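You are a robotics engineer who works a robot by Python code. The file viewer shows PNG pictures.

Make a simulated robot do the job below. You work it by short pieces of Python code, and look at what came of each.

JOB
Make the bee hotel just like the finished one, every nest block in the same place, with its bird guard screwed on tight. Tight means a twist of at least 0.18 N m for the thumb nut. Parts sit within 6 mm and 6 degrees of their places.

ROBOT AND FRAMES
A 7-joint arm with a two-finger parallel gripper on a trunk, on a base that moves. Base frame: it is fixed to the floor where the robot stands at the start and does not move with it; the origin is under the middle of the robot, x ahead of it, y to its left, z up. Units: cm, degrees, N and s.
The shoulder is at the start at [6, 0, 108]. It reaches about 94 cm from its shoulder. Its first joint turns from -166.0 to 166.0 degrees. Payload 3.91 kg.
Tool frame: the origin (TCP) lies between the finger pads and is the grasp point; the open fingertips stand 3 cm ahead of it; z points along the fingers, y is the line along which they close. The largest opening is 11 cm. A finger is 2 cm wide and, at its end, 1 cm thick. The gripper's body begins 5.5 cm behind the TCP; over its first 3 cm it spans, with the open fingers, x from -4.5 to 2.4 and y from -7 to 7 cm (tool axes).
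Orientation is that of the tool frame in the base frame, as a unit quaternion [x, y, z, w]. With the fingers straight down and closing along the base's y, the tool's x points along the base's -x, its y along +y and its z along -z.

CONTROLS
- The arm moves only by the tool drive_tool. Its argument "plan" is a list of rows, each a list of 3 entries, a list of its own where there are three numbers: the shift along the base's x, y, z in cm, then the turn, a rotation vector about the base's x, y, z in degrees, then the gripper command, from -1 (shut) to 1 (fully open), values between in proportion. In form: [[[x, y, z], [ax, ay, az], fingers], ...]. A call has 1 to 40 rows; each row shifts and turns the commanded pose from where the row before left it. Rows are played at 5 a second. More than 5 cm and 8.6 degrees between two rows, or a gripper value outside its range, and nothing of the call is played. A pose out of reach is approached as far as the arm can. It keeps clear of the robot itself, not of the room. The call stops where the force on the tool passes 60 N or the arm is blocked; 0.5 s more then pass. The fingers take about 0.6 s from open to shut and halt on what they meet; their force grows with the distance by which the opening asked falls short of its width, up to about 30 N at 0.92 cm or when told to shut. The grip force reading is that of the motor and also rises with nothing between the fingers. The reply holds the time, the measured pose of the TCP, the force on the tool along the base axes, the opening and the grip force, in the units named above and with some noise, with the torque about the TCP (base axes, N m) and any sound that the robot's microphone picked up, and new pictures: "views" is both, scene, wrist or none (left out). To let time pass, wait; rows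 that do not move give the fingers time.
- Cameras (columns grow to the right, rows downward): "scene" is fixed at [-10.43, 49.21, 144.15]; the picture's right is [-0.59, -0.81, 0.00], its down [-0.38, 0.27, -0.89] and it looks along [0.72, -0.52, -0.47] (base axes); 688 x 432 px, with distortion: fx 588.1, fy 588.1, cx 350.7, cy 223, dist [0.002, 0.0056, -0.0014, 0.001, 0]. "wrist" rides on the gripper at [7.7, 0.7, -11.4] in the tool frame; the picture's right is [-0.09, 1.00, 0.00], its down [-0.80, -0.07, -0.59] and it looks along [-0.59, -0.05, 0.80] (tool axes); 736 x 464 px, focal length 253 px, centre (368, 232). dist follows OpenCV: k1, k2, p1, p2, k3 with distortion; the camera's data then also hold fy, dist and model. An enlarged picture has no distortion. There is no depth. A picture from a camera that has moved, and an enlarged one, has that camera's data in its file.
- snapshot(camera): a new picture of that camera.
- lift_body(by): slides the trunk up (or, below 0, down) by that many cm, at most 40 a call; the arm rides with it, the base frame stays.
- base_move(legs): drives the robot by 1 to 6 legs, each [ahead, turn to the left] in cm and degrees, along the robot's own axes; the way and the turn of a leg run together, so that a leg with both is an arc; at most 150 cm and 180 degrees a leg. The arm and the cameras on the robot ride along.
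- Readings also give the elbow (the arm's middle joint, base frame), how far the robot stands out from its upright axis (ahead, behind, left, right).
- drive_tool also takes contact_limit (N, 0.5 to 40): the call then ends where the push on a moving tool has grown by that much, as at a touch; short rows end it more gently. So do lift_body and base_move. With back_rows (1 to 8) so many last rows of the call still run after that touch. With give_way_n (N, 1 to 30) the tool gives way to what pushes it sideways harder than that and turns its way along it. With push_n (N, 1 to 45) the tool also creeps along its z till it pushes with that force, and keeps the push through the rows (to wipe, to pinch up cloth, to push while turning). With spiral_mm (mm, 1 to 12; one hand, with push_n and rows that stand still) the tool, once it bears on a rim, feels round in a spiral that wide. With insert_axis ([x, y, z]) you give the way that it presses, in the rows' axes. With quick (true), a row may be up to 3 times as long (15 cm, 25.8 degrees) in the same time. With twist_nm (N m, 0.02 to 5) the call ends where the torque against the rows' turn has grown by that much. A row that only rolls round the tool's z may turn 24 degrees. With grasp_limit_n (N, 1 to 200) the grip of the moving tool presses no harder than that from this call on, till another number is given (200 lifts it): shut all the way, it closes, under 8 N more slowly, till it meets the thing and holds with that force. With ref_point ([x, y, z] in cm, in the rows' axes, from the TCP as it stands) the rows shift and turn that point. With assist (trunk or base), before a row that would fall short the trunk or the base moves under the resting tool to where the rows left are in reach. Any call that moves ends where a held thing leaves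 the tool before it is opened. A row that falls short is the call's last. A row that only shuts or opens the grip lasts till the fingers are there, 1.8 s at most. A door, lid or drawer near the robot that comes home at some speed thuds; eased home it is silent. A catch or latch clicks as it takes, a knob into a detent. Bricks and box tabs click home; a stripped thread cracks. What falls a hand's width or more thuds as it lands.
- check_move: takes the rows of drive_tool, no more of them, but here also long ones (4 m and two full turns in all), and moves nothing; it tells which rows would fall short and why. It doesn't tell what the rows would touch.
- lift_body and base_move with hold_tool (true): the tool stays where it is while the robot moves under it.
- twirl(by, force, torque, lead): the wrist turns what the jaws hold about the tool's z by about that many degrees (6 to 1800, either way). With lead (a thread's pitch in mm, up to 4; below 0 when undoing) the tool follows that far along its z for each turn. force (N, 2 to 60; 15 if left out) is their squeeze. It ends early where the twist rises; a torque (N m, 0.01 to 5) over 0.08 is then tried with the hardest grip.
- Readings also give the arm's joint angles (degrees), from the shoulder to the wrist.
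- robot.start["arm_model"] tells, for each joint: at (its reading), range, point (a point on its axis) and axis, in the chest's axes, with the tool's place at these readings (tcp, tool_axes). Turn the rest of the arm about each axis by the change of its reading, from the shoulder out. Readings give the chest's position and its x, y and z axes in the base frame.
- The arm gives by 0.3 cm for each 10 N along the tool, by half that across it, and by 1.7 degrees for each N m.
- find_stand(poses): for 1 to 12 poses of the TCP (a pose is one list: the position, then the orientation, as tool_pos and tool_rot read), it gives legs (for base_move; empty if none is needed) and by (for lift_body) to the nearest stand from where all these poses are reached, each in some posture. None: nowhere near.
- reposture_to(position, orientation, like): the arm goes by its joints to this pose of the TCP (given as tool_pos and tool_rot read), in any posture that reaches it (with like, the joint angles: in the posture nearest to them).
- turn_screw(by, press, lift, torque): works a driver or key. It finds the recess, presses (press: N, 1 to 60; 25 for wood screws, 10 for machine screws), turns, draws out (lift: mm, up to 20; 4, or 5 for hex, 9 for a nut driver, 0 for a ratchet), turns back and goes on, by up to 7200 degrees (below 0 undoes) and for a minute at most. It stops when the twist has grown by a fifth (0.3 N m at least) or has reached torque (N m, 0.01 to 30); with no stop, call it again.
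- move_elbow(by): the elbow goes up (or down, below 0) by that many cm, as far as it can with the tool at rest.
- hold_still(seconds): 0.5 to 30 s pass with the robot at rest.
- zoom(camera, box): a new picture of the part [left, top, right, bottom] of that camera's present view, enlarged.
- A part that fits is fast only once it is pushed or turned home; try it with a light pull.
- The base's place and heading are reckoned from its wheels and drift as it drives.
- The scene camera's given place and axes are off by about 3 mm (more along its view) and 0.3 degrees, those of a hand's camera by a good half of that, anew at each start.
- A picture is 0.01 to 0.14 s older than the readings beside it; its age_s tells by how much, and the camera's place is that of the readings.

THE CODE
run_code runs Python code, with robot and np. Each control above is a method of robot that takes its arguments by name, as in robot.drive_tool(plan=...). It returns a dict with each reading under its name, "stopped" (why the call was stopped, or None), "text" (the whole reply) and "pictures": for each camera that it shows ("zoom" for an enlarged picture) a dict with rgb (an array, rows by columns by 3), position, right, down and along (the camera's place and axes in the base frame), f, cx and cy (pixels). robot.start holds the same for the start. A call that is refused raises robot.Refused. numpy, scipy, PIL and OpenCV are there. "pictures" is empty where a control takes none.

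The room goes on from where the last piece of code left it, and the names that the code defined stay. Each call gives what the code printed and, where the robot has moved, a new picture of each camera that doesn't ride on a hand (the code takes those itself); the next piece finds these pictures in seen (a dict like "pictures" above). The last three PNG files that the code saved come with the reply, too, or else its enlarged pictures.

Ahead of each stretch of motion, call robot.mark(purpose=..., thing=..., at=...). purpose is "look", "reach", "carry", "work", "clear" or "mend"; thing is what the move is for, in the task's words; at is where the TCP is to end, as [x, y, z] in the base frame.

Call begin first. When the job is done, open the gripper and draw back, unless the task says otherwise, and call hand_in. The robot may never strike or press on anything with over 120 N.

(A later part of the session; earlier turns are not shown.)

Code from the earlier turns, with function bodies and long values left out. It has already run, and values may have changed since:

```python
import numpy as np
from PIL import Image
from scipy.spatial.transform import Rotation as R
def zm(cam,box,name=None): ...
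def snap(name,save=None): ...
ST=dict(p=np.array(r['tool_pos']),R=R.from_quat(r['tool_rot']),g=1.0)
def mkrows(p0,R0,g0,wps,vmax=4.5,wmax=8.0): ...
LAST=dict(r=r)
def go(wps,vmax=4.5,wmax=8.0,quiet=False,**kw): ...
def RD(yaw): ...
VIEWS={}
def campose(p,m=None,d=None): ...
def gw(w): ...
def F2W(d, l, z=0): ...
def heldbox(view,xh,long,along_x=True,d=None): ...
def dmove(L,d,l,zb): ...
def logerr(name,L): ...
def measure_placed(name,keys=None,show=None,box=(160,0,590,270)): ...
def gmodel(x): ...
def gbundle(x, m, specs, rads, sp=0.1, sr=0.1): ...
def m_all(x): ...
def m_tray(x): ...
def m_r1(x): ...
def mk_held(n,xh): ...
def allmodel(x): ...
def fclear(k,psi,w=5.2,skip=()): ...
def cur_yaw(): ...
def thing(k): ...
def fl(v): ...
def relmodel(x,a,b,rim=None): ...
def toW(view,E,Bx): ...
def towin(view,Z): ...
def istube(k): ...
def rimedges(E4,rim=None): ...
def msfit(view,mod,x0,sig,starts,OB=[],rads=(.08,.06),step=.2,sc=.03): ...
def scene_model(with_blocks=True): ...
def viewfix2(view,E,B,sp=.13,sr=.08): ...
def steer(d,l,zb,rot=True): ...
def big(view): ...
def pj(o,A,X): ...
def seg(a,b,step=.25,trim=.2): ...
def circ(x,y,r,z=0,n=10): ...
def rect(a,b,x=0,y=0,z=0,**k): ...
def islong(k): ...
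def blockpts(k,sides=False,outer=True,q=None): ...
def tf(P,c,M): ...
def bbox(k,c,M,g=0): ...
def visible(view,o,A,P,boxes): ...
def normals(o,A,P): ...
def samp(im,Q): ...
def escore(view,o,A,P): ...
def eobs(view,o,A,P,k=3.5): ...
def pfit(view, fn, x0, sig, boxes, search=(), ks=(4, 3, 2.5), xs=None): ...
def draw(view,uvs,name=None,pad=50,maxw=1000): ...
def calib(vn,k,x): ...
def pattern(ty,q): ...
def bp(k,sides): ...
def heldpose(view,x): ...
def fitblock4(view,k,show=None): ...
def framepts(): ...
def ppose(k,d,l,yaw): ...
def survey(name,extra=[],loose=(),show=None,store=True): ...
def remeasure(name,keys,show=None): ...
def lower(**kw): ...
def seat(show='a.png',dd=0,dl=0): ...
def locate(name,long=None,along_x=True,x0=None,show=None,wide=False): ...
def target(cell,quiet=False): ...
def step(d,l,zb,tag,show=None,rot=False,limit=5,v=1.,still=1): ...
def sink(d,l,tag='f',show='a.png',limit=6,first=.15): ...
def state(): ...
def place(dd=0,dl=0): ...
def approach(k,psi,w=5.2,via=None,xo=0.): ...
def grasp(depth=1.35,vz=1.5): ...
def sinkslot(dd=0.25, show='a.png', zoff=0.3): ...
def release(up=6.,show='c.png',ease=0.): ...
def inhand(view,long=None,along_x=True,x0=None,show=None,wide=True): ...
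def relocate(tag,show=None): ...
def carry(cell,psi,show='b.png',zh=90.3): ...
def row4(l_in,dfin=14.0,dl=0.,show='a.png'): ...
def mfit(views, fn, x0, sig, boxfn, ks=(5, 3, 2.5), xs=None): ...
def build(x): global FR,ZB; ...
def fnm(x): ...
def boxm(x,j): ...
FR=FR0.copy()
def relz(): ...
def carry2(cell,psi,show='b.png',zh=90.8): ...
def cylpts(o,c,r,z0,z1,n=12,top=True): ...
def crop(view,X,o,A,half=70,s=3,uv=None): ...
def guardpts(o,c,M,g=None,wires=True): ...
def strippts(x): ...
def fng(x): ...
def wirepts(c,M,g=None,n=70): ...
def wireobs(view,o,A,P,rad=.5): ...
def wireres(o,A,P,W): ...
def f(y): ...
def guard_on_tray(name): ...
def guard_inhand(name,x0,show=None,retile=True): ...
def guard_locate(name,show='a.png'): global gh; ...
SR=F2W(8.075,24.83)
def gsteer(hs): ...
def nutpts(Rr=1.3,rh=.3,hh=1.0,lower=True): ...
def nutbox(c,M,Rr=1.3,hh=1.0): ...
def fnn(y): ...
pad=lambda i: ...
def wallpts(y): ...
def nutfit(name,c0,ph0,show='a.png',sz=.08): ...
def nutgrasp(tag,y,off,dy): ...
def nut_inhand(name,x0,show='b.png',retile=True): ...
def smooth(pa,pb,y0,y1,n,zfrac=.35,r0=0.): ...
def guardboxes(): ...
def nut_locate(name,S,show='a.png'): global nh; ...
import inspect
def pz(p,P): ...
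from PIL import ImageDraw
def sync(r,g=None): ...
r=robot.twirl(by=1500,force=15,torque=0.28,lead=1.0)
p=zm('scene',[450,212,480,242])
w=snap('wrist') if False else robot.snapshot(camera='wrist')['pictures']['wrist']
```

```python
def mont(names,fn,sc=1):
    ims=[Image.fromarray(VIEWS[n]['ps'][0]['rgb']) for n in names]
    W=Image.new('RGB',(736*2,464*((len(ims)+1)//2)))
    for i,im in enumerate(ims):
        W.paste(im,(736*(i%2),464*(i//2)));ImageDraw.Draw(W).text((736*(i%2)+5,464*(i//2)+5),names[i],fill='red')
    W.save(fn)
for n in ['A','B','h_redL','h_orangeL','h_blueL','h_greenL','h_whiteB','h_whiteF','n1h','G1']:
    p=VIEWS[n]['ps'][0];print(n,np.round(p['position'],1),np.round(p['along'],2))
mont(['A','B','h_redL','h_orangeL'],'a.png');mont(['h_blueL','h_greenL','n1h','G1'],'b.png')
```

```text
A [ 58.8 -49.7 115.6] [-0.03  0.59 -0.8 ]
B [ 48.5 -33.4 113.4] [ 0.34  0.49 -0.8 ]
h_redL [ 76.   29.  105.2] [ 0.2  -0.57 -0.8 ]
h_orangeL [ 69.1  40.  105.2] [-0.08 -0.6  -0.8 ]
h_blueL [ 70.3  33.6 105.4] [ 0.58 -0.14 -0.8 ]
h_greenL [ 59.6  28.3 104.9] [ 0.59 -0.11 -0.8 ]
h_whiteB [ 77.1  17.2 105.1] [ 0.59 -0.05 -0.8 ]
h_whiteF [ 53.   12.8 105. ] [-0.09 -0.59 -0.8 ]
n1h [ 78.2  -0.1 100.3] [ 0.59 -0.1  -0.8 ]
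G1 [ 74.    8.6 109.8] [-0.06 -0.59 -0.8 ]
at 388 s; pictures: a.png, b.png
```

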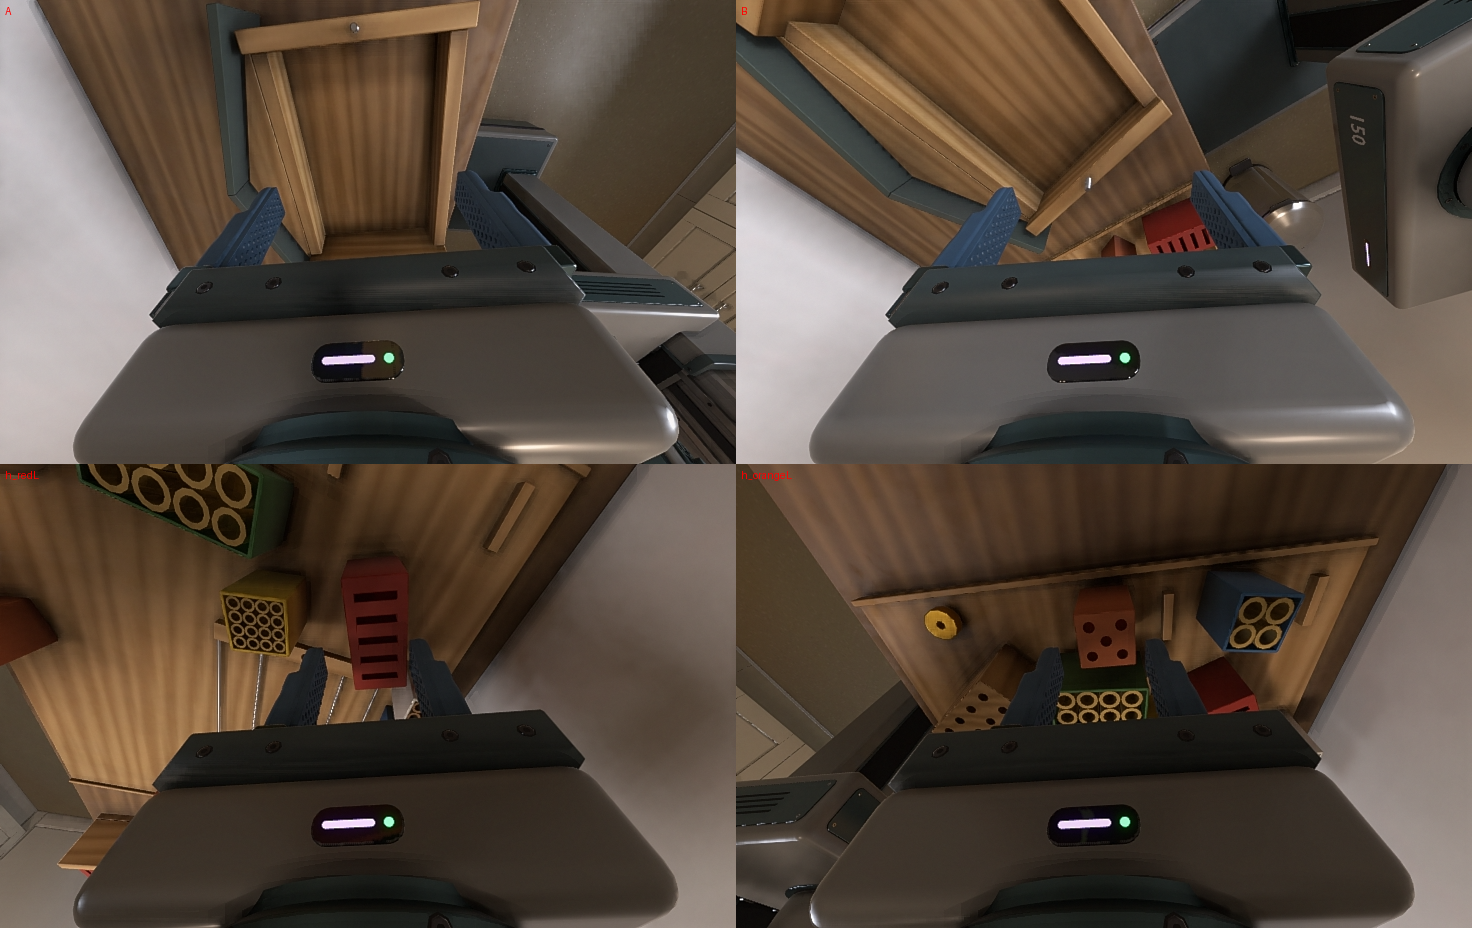

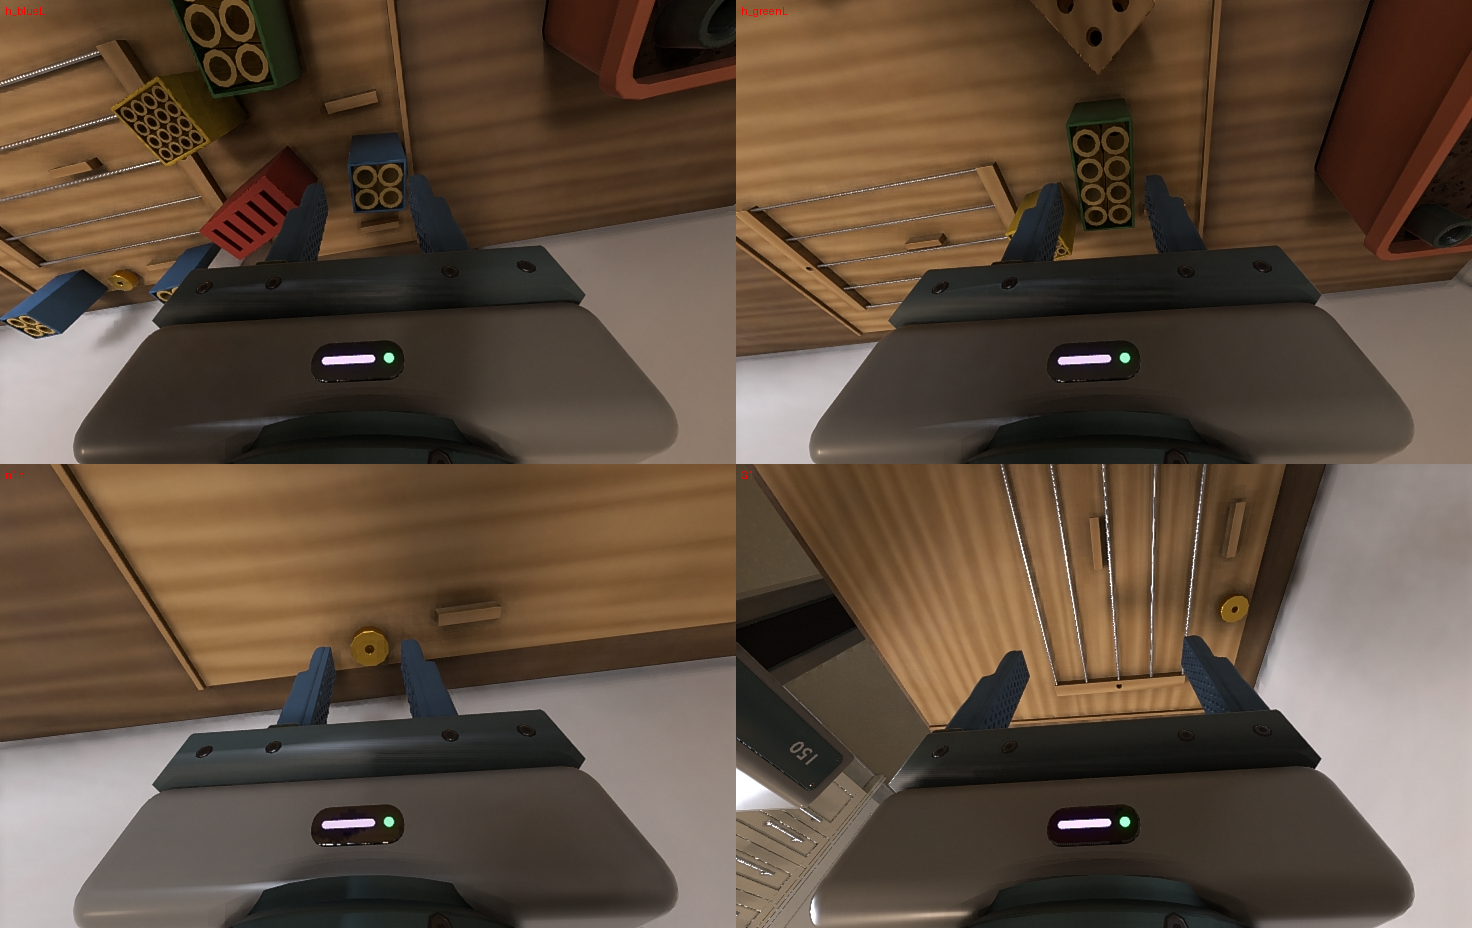

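```python
def ray(p,u,v):
    d=np.array(p['along'])+np.array(p['right'])*(u-p['cx'])/p['f']+np.array(p['down'])*(v-p['cy'])/p['f'];return np.array(p['position'],float),d/np.linalg.norm(d)
def tri_(rs):
    A=sum(np.eye(3)-np.outer(d,d) for o,d in rs);b=sum((np.eye(3)-np.outer(d,d))@o for o,d in rs);x=np.linalg.solve(A,b)
    return x,[round(float(np.linalg.norm(np.cross(x-o,d))),2) for o,d in rs]
ps=zm('scene',[0,290,240,432])
print('rim corner',tri_([ray(VIEWS['h_blueL']['ps'][0],616,93),ray(VIEWS['h_greenL']['ps'][0],641,254),ray(ps,112,78)]))
print('nut2',tri_([ray(VIEWS['h_orangeL']['ps'][0],205,161),ray(ps,482,333)]))
def atz(p,u,v,z):
    o,d=ray(p,u,v);return o+d*(z-o[2])/d[2]
print(atz(VIEWS['h_orangeL']['ps'][0],205,161,84.42),atz(ps,482,333,84.42))
for z in (92,94,96): print(z,atz(ps,196,290,z))
pp=VIEWS['h_orangeL']['ps'][0]
for z in (83.4,83.8): print('rim',z,atz(pp,120,141,z),atz(pp,300,119,z),atz(pp,640,81,z))
zm('scene',[140,380,200,425],'a.png')
Image.fromarray(pp['rgb'][110:210,100:300]).resize((1200,600),Image.BICUBIC).save('b.png')
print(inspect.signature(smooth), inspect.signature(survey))
print(smooth(np.array([0,0,0.]),np.array([0,60,-7.]),0,60,6))
```

```text
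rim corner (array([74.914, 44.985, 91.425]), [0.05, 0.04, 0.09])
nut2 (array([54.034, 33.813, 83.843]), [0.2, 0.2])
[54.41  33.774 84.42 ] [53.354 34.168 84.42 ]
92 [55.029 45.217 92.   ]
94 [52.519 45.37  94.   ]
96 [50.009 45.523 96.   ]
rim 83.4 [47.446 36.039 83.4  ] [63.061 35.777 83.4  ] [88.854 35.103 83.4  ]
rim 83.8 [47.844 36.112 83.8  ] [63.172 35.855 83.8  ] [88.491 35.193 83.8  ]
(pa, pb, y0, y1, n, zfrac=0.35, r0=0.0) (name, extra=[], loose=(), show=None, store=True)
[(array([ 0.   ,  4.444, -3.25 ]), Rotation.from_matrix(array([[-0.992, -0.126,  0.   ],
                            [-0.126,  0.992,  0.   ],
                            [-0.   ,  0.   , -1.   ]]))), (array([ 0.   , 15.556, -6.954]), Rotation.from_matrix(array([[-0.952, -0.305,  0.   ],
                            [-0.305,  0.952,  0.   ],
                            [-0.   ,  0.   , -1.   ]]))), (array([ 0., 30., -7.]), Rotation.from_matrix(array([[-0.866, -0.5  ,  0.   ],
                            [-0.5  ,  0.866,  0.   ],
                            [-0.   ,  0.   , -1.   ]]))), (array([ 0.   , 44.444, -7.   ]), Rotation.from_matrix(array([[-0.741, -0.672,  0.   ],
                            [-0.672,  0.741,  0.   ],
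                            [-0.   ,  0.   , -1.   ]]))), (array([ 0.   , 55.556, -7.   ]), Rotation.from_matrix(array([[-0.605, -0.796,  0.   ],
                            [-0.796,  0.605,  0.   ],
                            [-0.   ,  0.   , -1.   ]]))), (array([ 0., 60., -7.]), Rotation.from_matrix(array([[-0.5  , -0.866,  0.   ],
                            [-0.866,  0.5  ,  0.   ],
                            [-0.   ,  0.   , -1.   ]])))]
at 388 s; pictures: a.png, b.png
```

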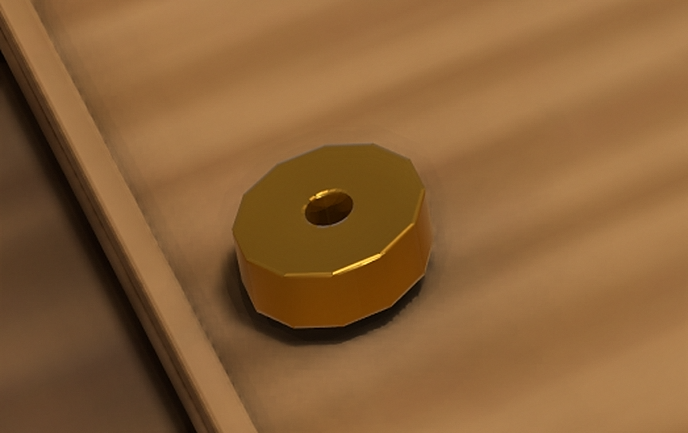

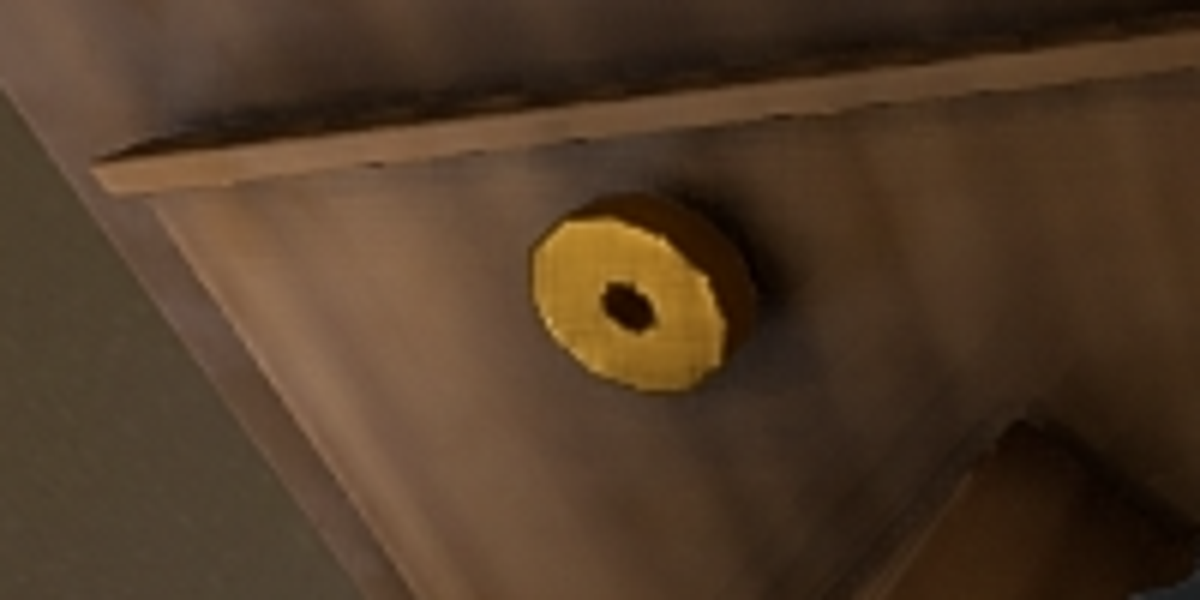

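```python
pz2=zm('scene',[140,380,200,425])
V=np.array([atz(pz2,u,v,84.42) for u,v in [(233,231),(243,258),(283,275),(333,275),(381,256),(416,222),(426,187),(411,158),(373,144),(323,146),(275,166),(242,199)]])
c=V.mean(0);a=np.arctan2(V[:,1]-c[1],V[:,0]-c[0]);ph=np.degrees(np.angle(np.exp(12j*a).mean())/12);print(c,np.linalg.norm(V-c,axis=1).mean(),'vertex phase',ph,abs(np.exp(12j*a).mean()))
flat=(ph+15)%30
psi2=[x for x in flat+30*np.arange(-5,0) if -101<x<=-71][0];print('psi',psi2)
N2=np.array([54.38,33.76,84.42])
robot.mark(purpose='clear',thing='thumb nut',at=[56.14,-24.98,96.6])
p0=ST['p'].copy();y0=cur_yaw()
pa=p0+[0,0,2.6];pb=np.r_[N2[:2],88.9]
wps=[(p0+[0,0,.9],RD(y0),gw(4.0),2),(pa,RD(y0),gw(4.2),2)]
n=20
for i in range(1,n+1):
    t=i/n;s=t*t*(3-2*t);u=np.clip((s-.2)/.8,0,1);zz=pa[2]+1.0*min(1,i/2)*(1-u)+(pb[2]-pa[2])*(u**1.5)
    wps.append((np.r_[pa[:2]+(pb[:2]-pa[:2])*s,zz],RD(y0+(psi2-y0)*s),None,4.9))
wps.append((pb,None))
rows=mkrows(ST['p'],ST['R'],ST['g'],wps);print(len(rows));print(robot.check_move(plan=rows)['text'])
print(np.round([w[0] for w in wps],1))
```

```text
[53.311 34.174 84.42 ] 1.3361295243131377 vertex phase 12.302595532838776 0.9474973367596109
psi -92.69740446716122
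23
every row is in reach
[[ 56.1 -25.   94.9]
 [ 56.1 -25.   96.6]
 [ 56.1 -24.6  97.1]
 [ 56.1 -23.3  97.6]
 [ 56.  -21.4  97.6]
 [ 56.  -18.9  97.6]
 [ 55.9 -15.8  97.6]
 [ 55.8 -12.3  97.6]
 [ 55.6  -8.4  97.2]
 [ 55.5  -4.3  96.8]
 [ 55.4  -0.   96.2]
 [ 55.3   4.4  95.5]
 [ 55.1   8.8  94.7]
 [ 55.   13.1  93.8]
 [ 54.9  17.2  92.9]
 [ 54.8  21.1  92.1]
 [ 54.7  24.6  91.2]
 [ 54.6  27.7  90.5]
 [ 54.5  30.2  89.8]
 [ 54.4  32.1  89.3]
 [ 54.4  33.3  89. ]
 [ 54.4  33.8  88.9]
 [ 54.4  33.8  88.9]]
at 388 s; pictures: scene, 1468_zoom.png
```

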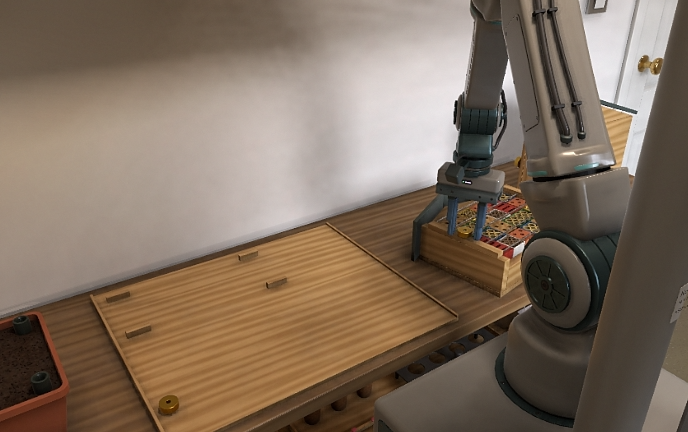

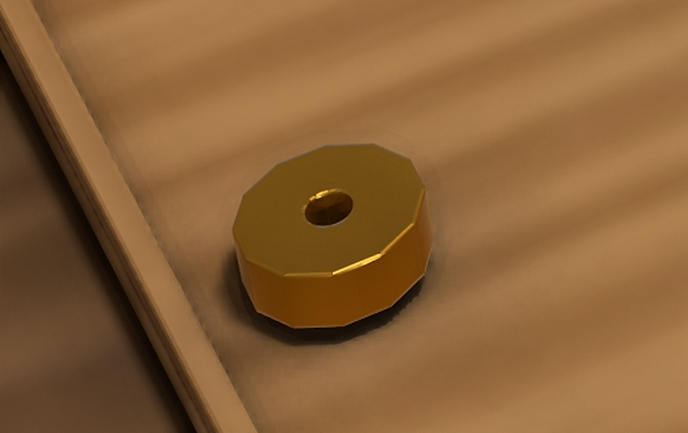

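```python
robot.mark(purpose='reach',thing='thumb nut',at=[54.4,33.8,86.2])
r=go(wps)
y,off,dy,q=nutfit('n2h',N2,psi2)
Image.fromarray(VIEWS['n2h']['ps'][0]['rgb']).save('b.png')
zm('scene',[400,160,560,280],'c.png');
```

```text
t 392.6 stop None pos [54.31, 33.62, 88.79] err [-0.07 -0.14 -0.11] rerr [-0.008 -0.324 -0.057] F [-0.1, 0.3, 0.2] w 4.16 0.1 J [-63.5, 41.6, -17.1, 101.6, 17.8, 39.1, 128.5]
n2h nut [ 54.392  33.82  -92.228  84.384] 98 0.81 nut-tcp [ 0.009  0.16  -4.506] tool axes [ 0.157 -0.022  4.506] dyaw 0.49
at 393 s; pictures: scene, a.png, b.png, c.png
```

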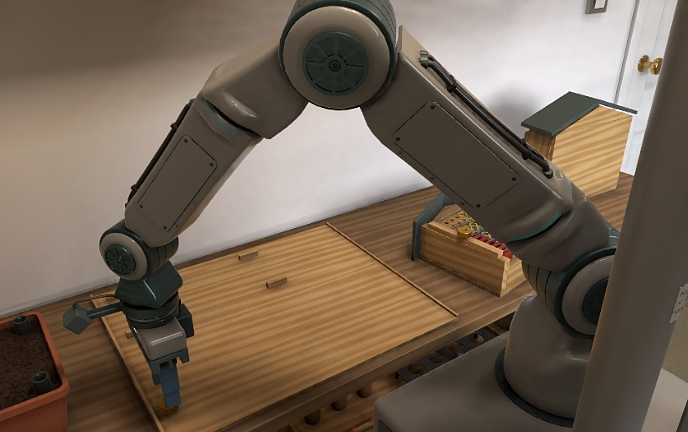

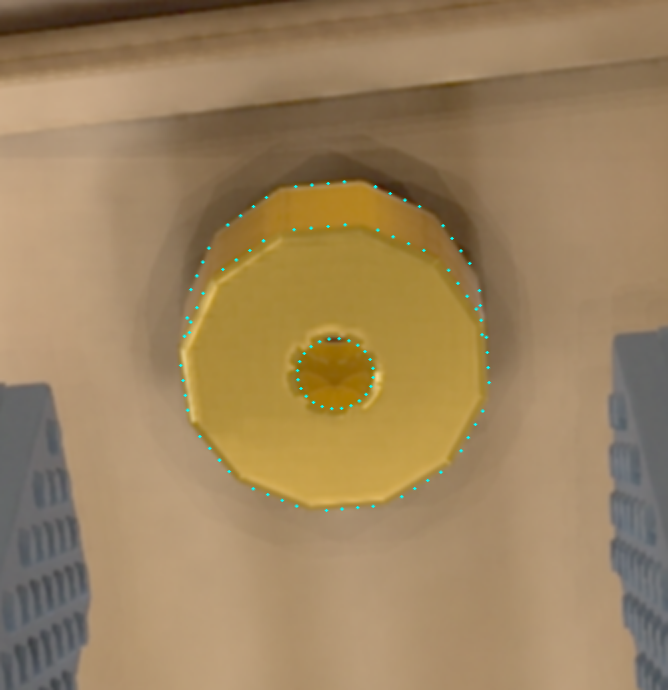

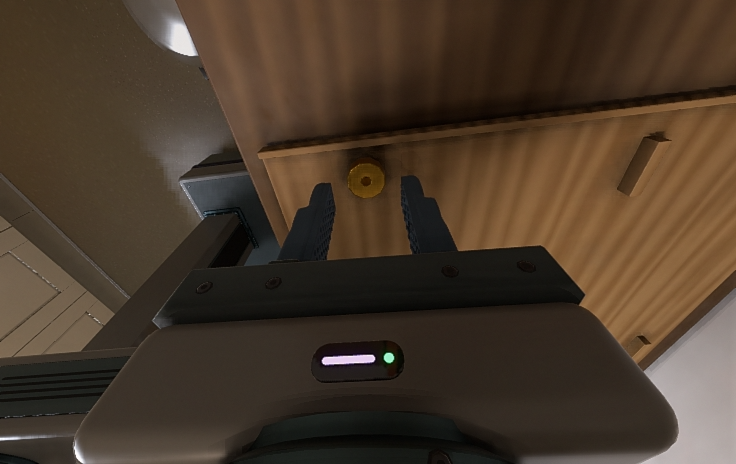

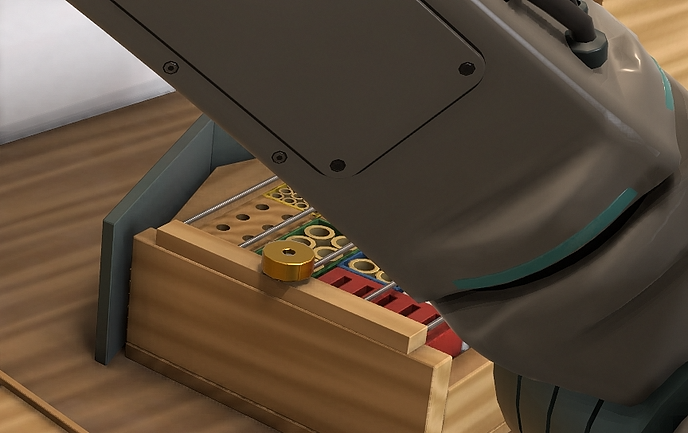

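```python
r=nutgrasp('n2',y,off,dy)
nh=nut_inhand('n2c',[0,0,1.9,0,0,0],'a.png')
```

```text
t 393.7 stop None pos [54.46, 33.84, 86.14] err [ 0.071 -0.08  -0.054] rerr [ 0.159 -0.165  0.017] F [0.2, -0.8, 0.2] w 3.58 0.1 J [-62.7, 44.6, -16.0, 101.1, 18.7, 36.6, 127.4]
n2g nut [ 54.322  33.803 -92.296  84.31 ] 98 0.79 nut-tcp [-0.047 -0.018 -1.867] tool axes [-0.025 -0.054  1.867] dyaw -0.0
t 395.0 stop None pos [54.48, 33.83, 86.12] err [ 0.091 -0.09  -0.074] rerr [-0.003 -0.162 -0.062] F [-0.9, -0.6, 0.2] w 2.51 23.6 J [-62.7, 44.7, -16.0, 101.1, 18.7, 36.7, 127.5]
n2c nut in hand [-0.107  0.014  1.998  0.048  0.822 -0.169] 64 0.75
at 395 s; pictures: scene, a.png
```

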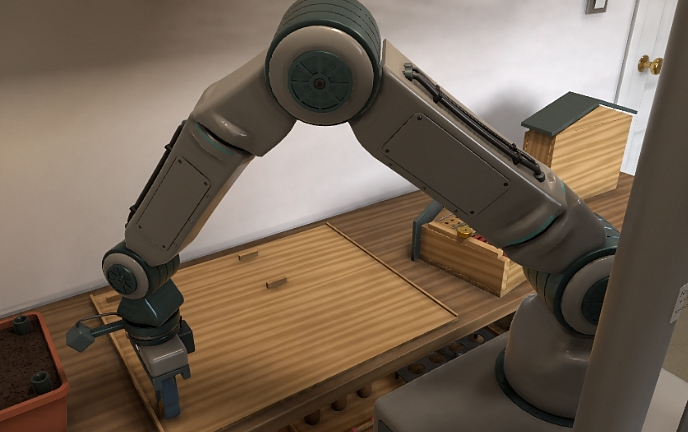

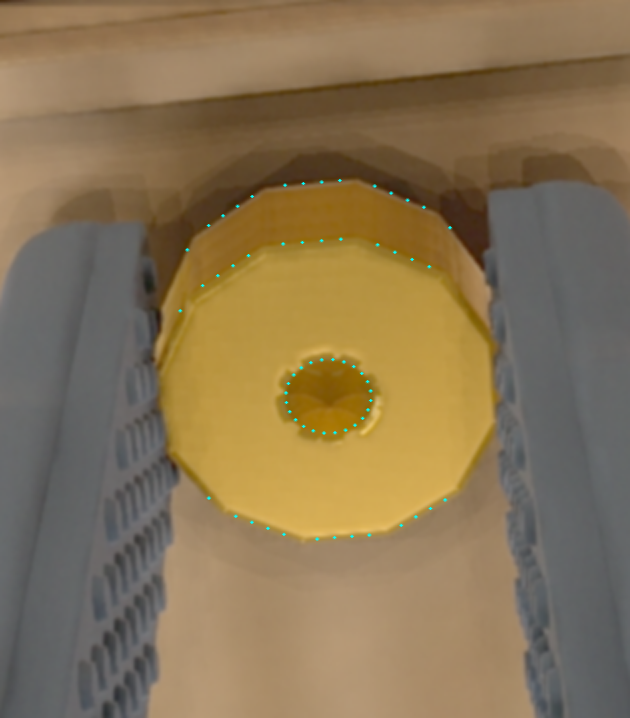

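```python
y0=cur_yaw();y1=FR[2]-90
tgt=np.r_[SR[:2]-RD(y1).apply([-.09,.014,0])[:2],98.8]
robot.mark(purpose='carry',thing='thumb nut',at=[round(float(tgt[0]),1),round(float(tgt[1]),1),94.6])
p0=ST['p'].copy();pa=p0+[0,0,1.6]
wps=[(p0+[0,0,.4],None,None,2),(pa,None,None,2)]
n=30
for i in range(1,n+1):
    t=i/n;s=t*t*(3-2*t);u=min(1,t/.5);u=1-(1-u)**2
    wps.append((np.r_[pa[:2]+(tgt[:2]-pa[:2])*s,pa[2]+(tgt[2]-pa[2])*u],RD(y0+(y1-y0)*s),None,4.9))
wps.append((tgt,None))
rows=mkrows(ST['p'],ST['R'],ST['g'],wps);ck=robot.check_move(plan=rows)['text'];print(len(rows),ck)
assert 'every row' in ck
r=go(wps)
e,tl=nut_locate('n2a',SR,'a.png')
Image.fromarray(VIEWS['n2a']['ps'][0]['rgb']).resize((1472,928),Image.BICUBIC).save('b.png')
```

```text
33 every row is in reach
t 401.7 stop None pos [59.76, -50.47, 98.74] err [-0.072 -0.031 -0.06 ] rerr [-0.249  0.063 -0.402] F [0.2, -0.4, -0.7] w 2.51 23.8 J [29.1, 43.3, -29.8, 82.1, 22.8, 60.6, 17.6]
n2a nut in hand [-0.162  0.008  2.09  -0.066  1.074 -0.707] 64 0.77
  n2a fix [-0.009 -0.042  0.008] 848 0.88 {}
  nut bottom - stud [-0.041 -0.268  3.373] tilt [0.815 0.146]
at 402 s; pictures: scene, a.png, b.png
```

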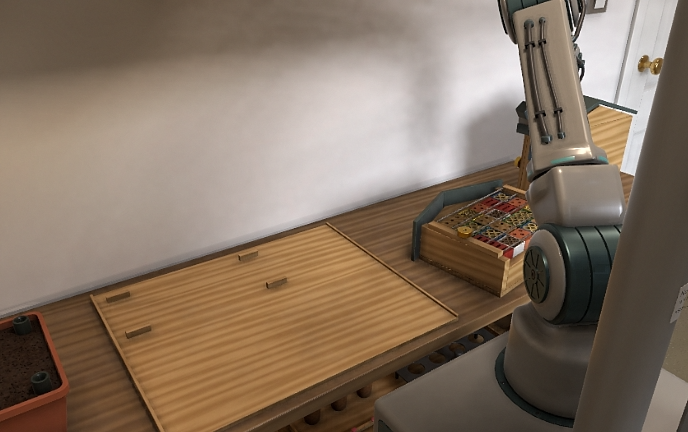

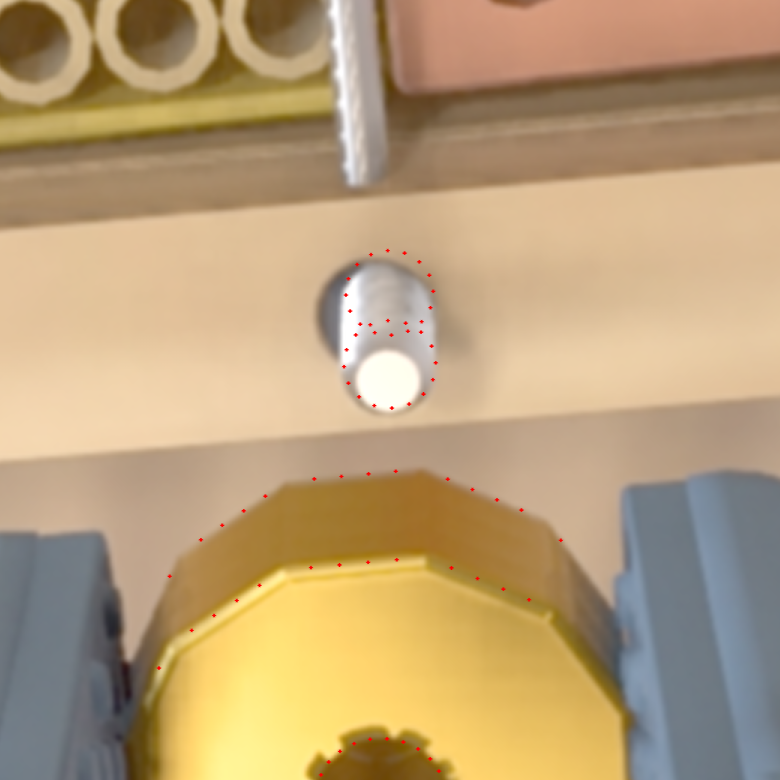

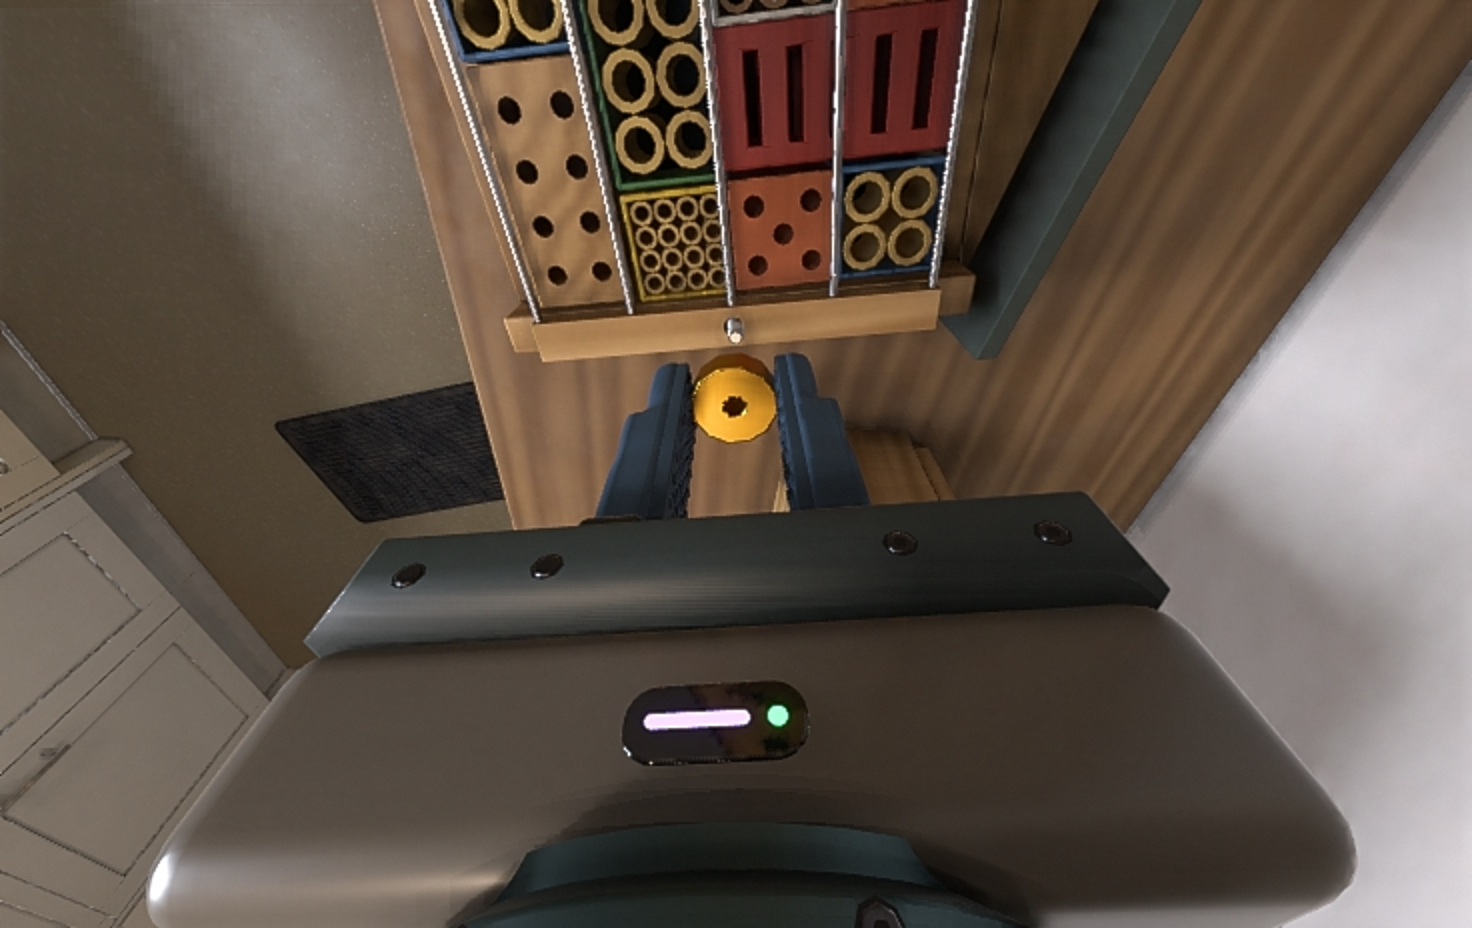

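```python
SR2=F2W(8.065,24.91);print(SR2)
p0=ST['p'].copy();mv=np.array([0.03,0.13,-3.2])
r=go([(p0+mv*[1,1,.6],None,None,1.0),(p0+mv,None,None,.45),(p0+mv,None)])
nh=np.array([-.05,.01,1.92,0,0,-.5])
e,tl=nut_locate('n2b',SR2,'a.png')
```

```text
[ 59.881 -50.603   0.   ]
t 403.1 stop None pos [59.78, -50.39, 95.62] err [-0.082 -0.081  0.02 ] rerr [ 0.174 -0.15   0.083] F [0.6, -0.1, -0.2] w 2.51 23.2 J [29.8, 45.6, -28.5, 83.6, 24.1, 57.0, 16.4]
n2b nut in hand [-0.113  0.016  1.979 -0.07  -0.055 -0.6  ] 64 1.0
  n2b fix [ 0.043 -0.045 -0.004] 803 0.9 {}
  nut bottom - stud [ 0.011 -0.054  0.274] tilt [-0.011 -0.197]
at 403 s; pictures: scene, a.png
```

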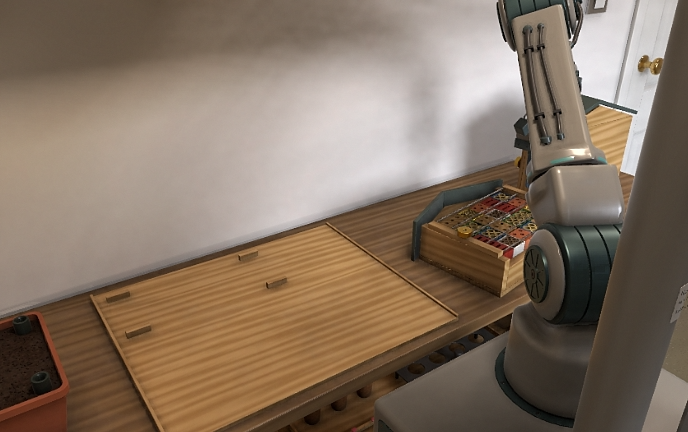

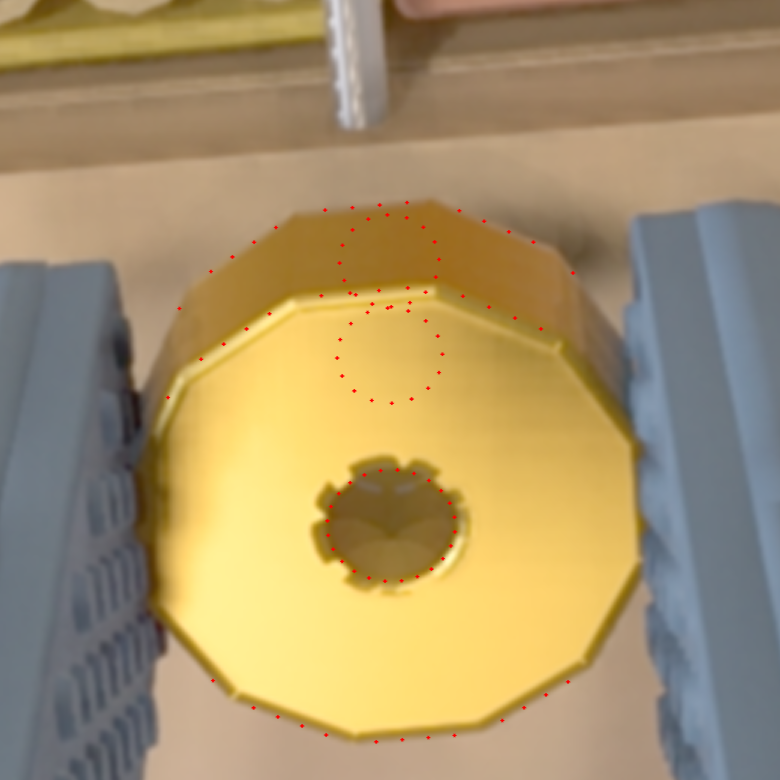

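```python
p0=ST['p'].copy()
r=go([(p0+[-0.01,0.04,-0.15],None,None,.2),(p0+[-0.01,0.04,-1.25],None,None,.07)],contact_limit=3)
print(r['text'])
nh=np.array([-.08,.01,1.95,0,0,-.5])
e,tl=nut_locate('n2d',SR2,'a.png')
```

```text
t 406.9 stop stopped in row 16: the force on the tool changed by as much as was asked; the commanded pose now lies on the row's line, as far along as the tool got pos [59.8, -50.25, 94.63] err [0. 0. 0.] rerr [0. 0. 0.] F [-0.9, -0.1, 1.0] w 2.44 22.8 J [29.9, 46.2, -28.1, 84.2, 24.5, 55.8, 16.3]
time_s: 406.9
tool_pos: [59.8, -50.25, 94.63]
tool_rot: [0.654, 0.757, 0.001, 0.0]
wrist_force: [-0.9, -0.1, 1.0]
torque: [0.02, -0.05, -0.06]
grip_width: 2.44
gripper_force: 22.8
joint angles: [29.9, 46.2, -28.1, 84.2, 24.5, 55.8, 16.3]
elbow: [45.39, -22.88, 131.76]
joints allow a turn about the tool's z of: [180.0, -240.0]
trunk travel left (down, up): [-52.5, 8.5]
robot x, y, heading: [14.62, -6.26, -1.1]
stands out: [51.5, 25.0, 25.8, 49.2]
chest position: [14.79, -6.28, 107.95]
chest axes: [[0.9999, -0.0151, 0.0], [0.0151, 0.9999, 0.0], [0.0, 0.0, 1.0]]
stopped in row 16: the force on the tool changed by as much as was asked; the commanded pose now lies on the row's line, as far along as the tool got
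n2d nut in hand [-0.134  0.02   1.985 -0.082  0.07  -1.141] 61 0.85
  n2d fix [ 0.122 -0.006 -0.026] 811 0.89 {}
  nut bottom - stud [-0.008  0.055 -0.723] tilt [ 0.18  -0.247]
at 407 s; pictures: scene, a.png
```

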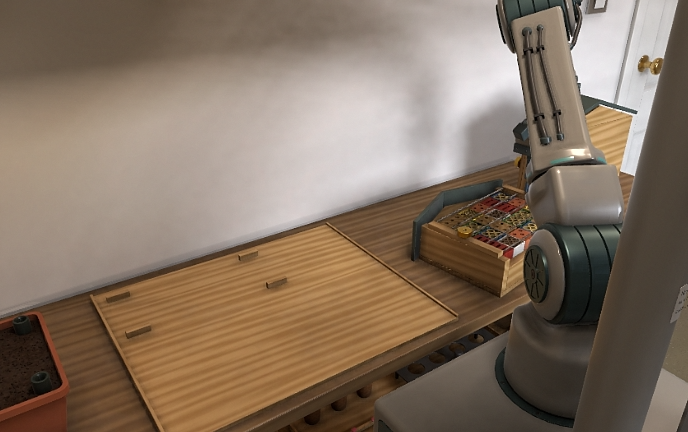

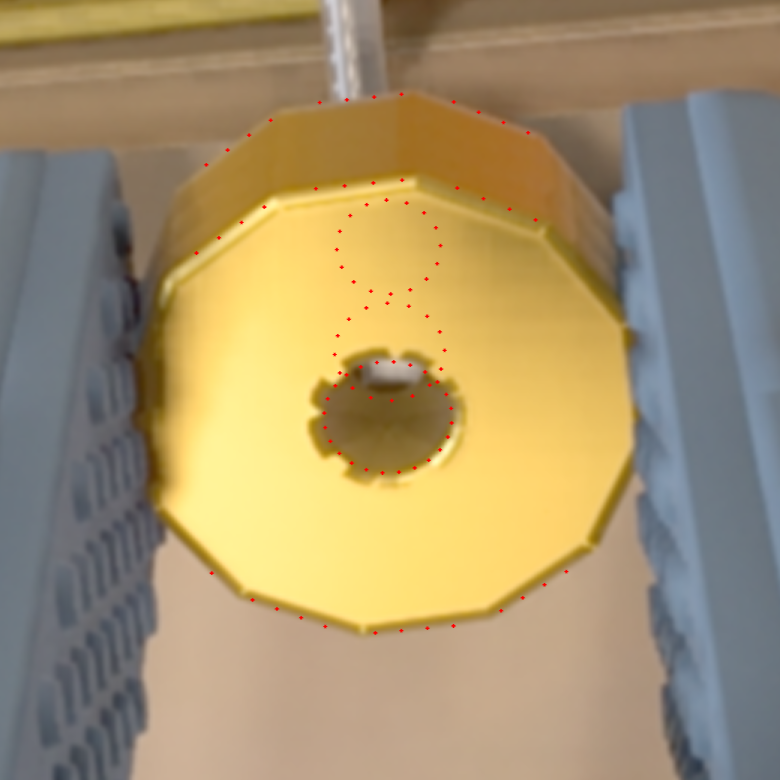

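```python
robot.mark(purpose='work',thing='thumb nut',at=[59.8,-50.35,94.2])
r=robot.twirl(by=1800,force=15,torque=0.28,lead=1.0);sync(r)
print(r['text'],cur_yaw())
zm('wrist',[300,140,440,240],'a.png')
Image.fromarray(snap('n2t')['rgb']).resize((1472,928),Image.BICUBIC).save('b.png')
p=zm('scene',[450,212,480,242]);Image.fromarray(p['rgb']).resize((1376,866),Image.BICUBIC).save('c.png')
```

```text
time_s: 471.8
tool_pos: [59.71, -50.58, 94.2]
tool_rot: [0.858, -0.514, 0.009, 0.0]
wrist_force: [0.2, 0.9, -0.5]
mean force: [-0.31, 0.04, 0.04]
torque: [0.01, -0.01, 0.01]
grip_width: 3.95
gripper_force: 0.1
joint angles: [17.4, 54.1, -50.9, 84.9, 45.8, 62.1, 162.9]
elbow: [50.63, -19.25, 128.49]
trunk travel left (down, up): [-52.5, 8.5]
robot x, y, heading: [14.62, -6.26, -1.1]
stands out: [51.6, 25.0, 25.8, 53.3]
chest position: [14.8, -6.28, 107.95]
chest axes: [[0.9999, -0.015, -0.0001], [0.015, 0.9999, 0.0001], [0.0001, -0.0001, 1.0]]
fingers rolled: 1240.0
strokes: 8 118.14699131011137
at 472 s; pictures: scene, a.png, b.png, c.png
```

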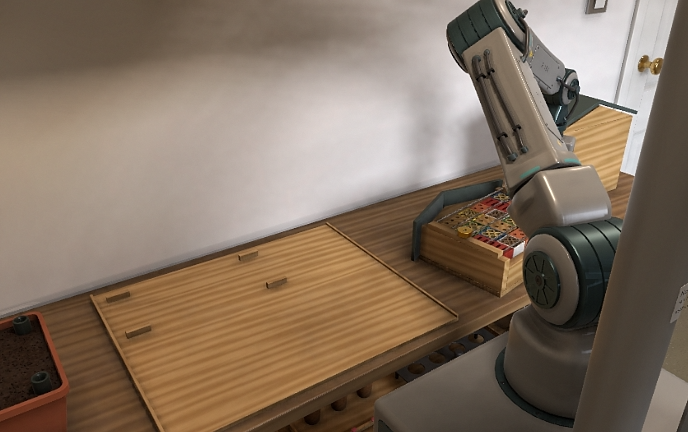

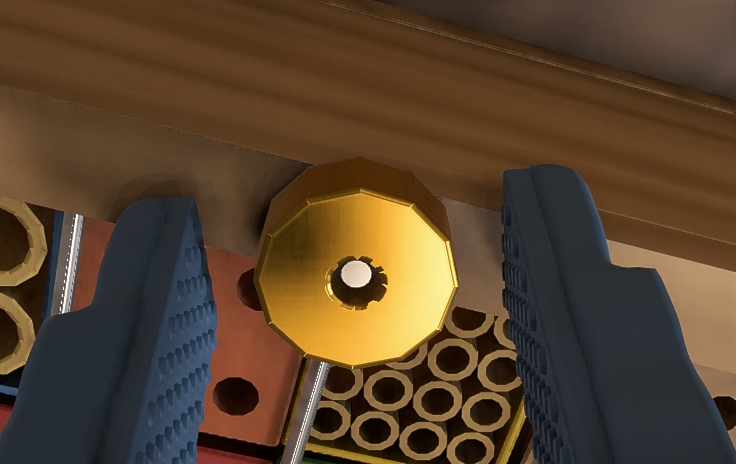

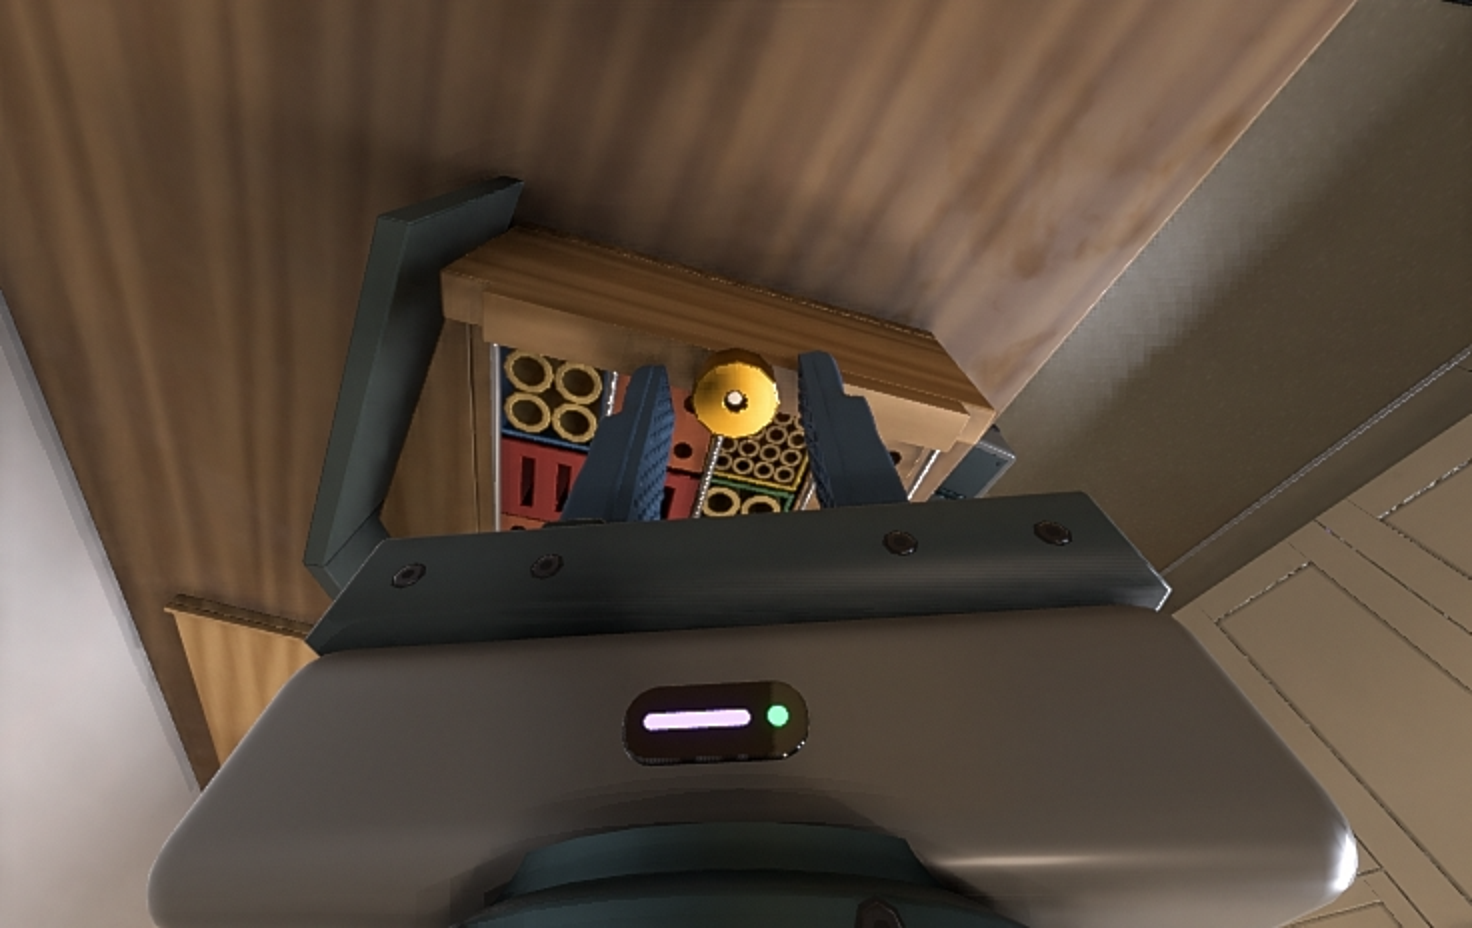

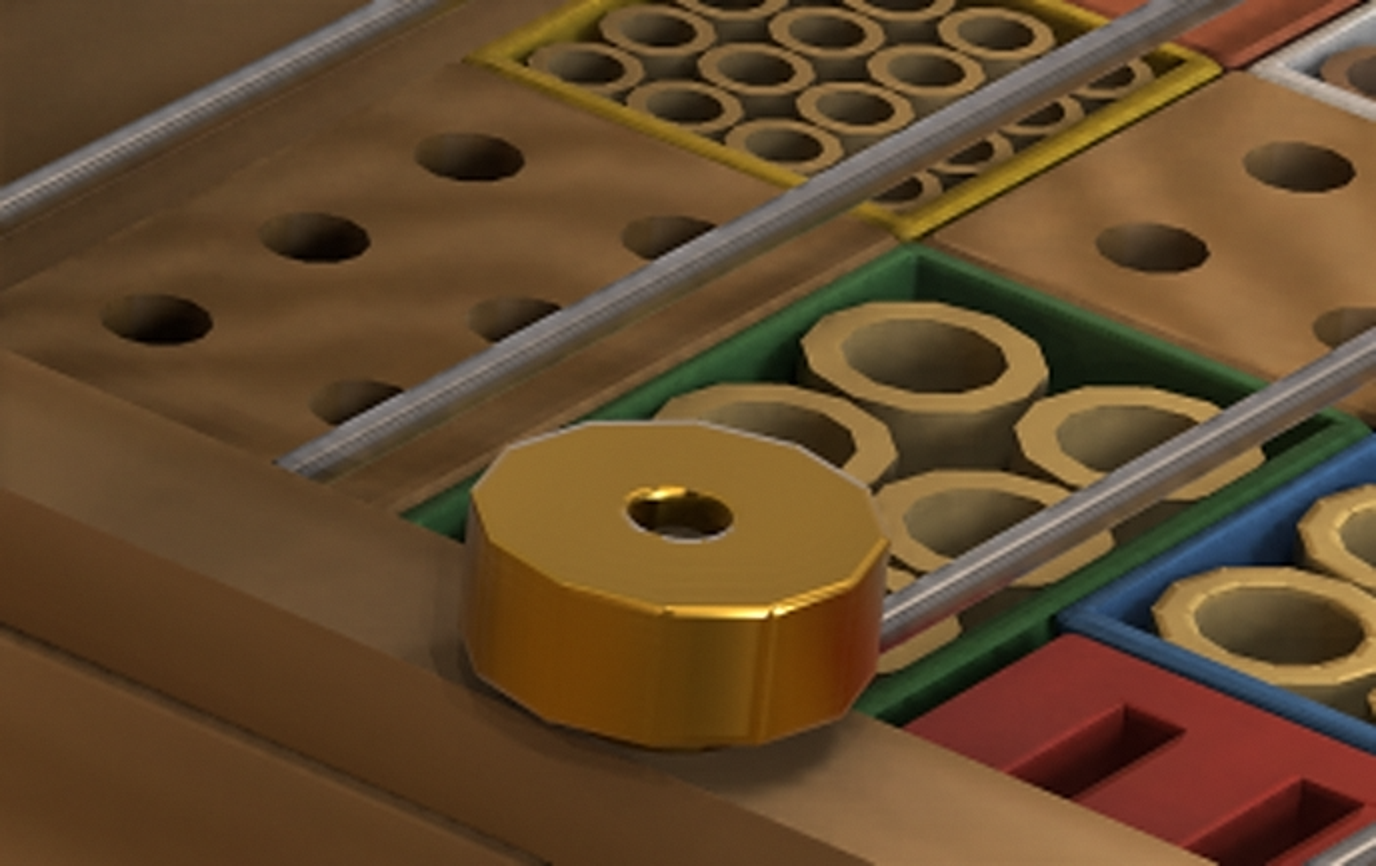

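```python
robot.mark(purpose='work',thing='thumb nut',at=[59.75,-50.55,94.1])
r=robot.twirl(by=720,force=15,torque=0.28,lead=1.0);sync(r)
print(r['text'],cur_yaw())
zm('wrist',[300,140,440,240],'a.png')
Image.fromarray(snap('n2u')['rgb']).resize((1472,928),Image.BICUBIC).save('b.png')
```

```text
time_s: 502.2
tool_pos: [59.75, -50.48, 94.13]
tool_rot: [0.596, 0.803, 0.001, 0.003]
wrist_force: [0.0, -0.6, 0.5]
mean force: [-0.01, -0.24, 0.03]
torque: [0.03, -0.03, -0.01]
grip_width: 3.91
gripper_force: 0.1
joint angles: [38.6, 44.2, -14.3, 84.4, 12.6, 52.7, 15.7]
elbow: [42.53, -25.51, 132.71]
trunk travel left (down, up): [-52.5, 8.5]
robot x, y, heading: [14.62, -6.25, -1.1]
stands out: [51.7, 25.0, 25.8, 49.4]
chest position: [14.79, -6.28, 107.95]
chest axes: [[0.9999, -0.0153, -0.0001], [0.0153, 0.9999, 0.0001], [0.0001, -0.0001, 1.0]]
fingers rolled: 247.0
strokes: 4
stopped: the twist at the wrist rose to the torque asked for -73.16738053427659
at 502 s; pictures: scene, a.png, b.png
```

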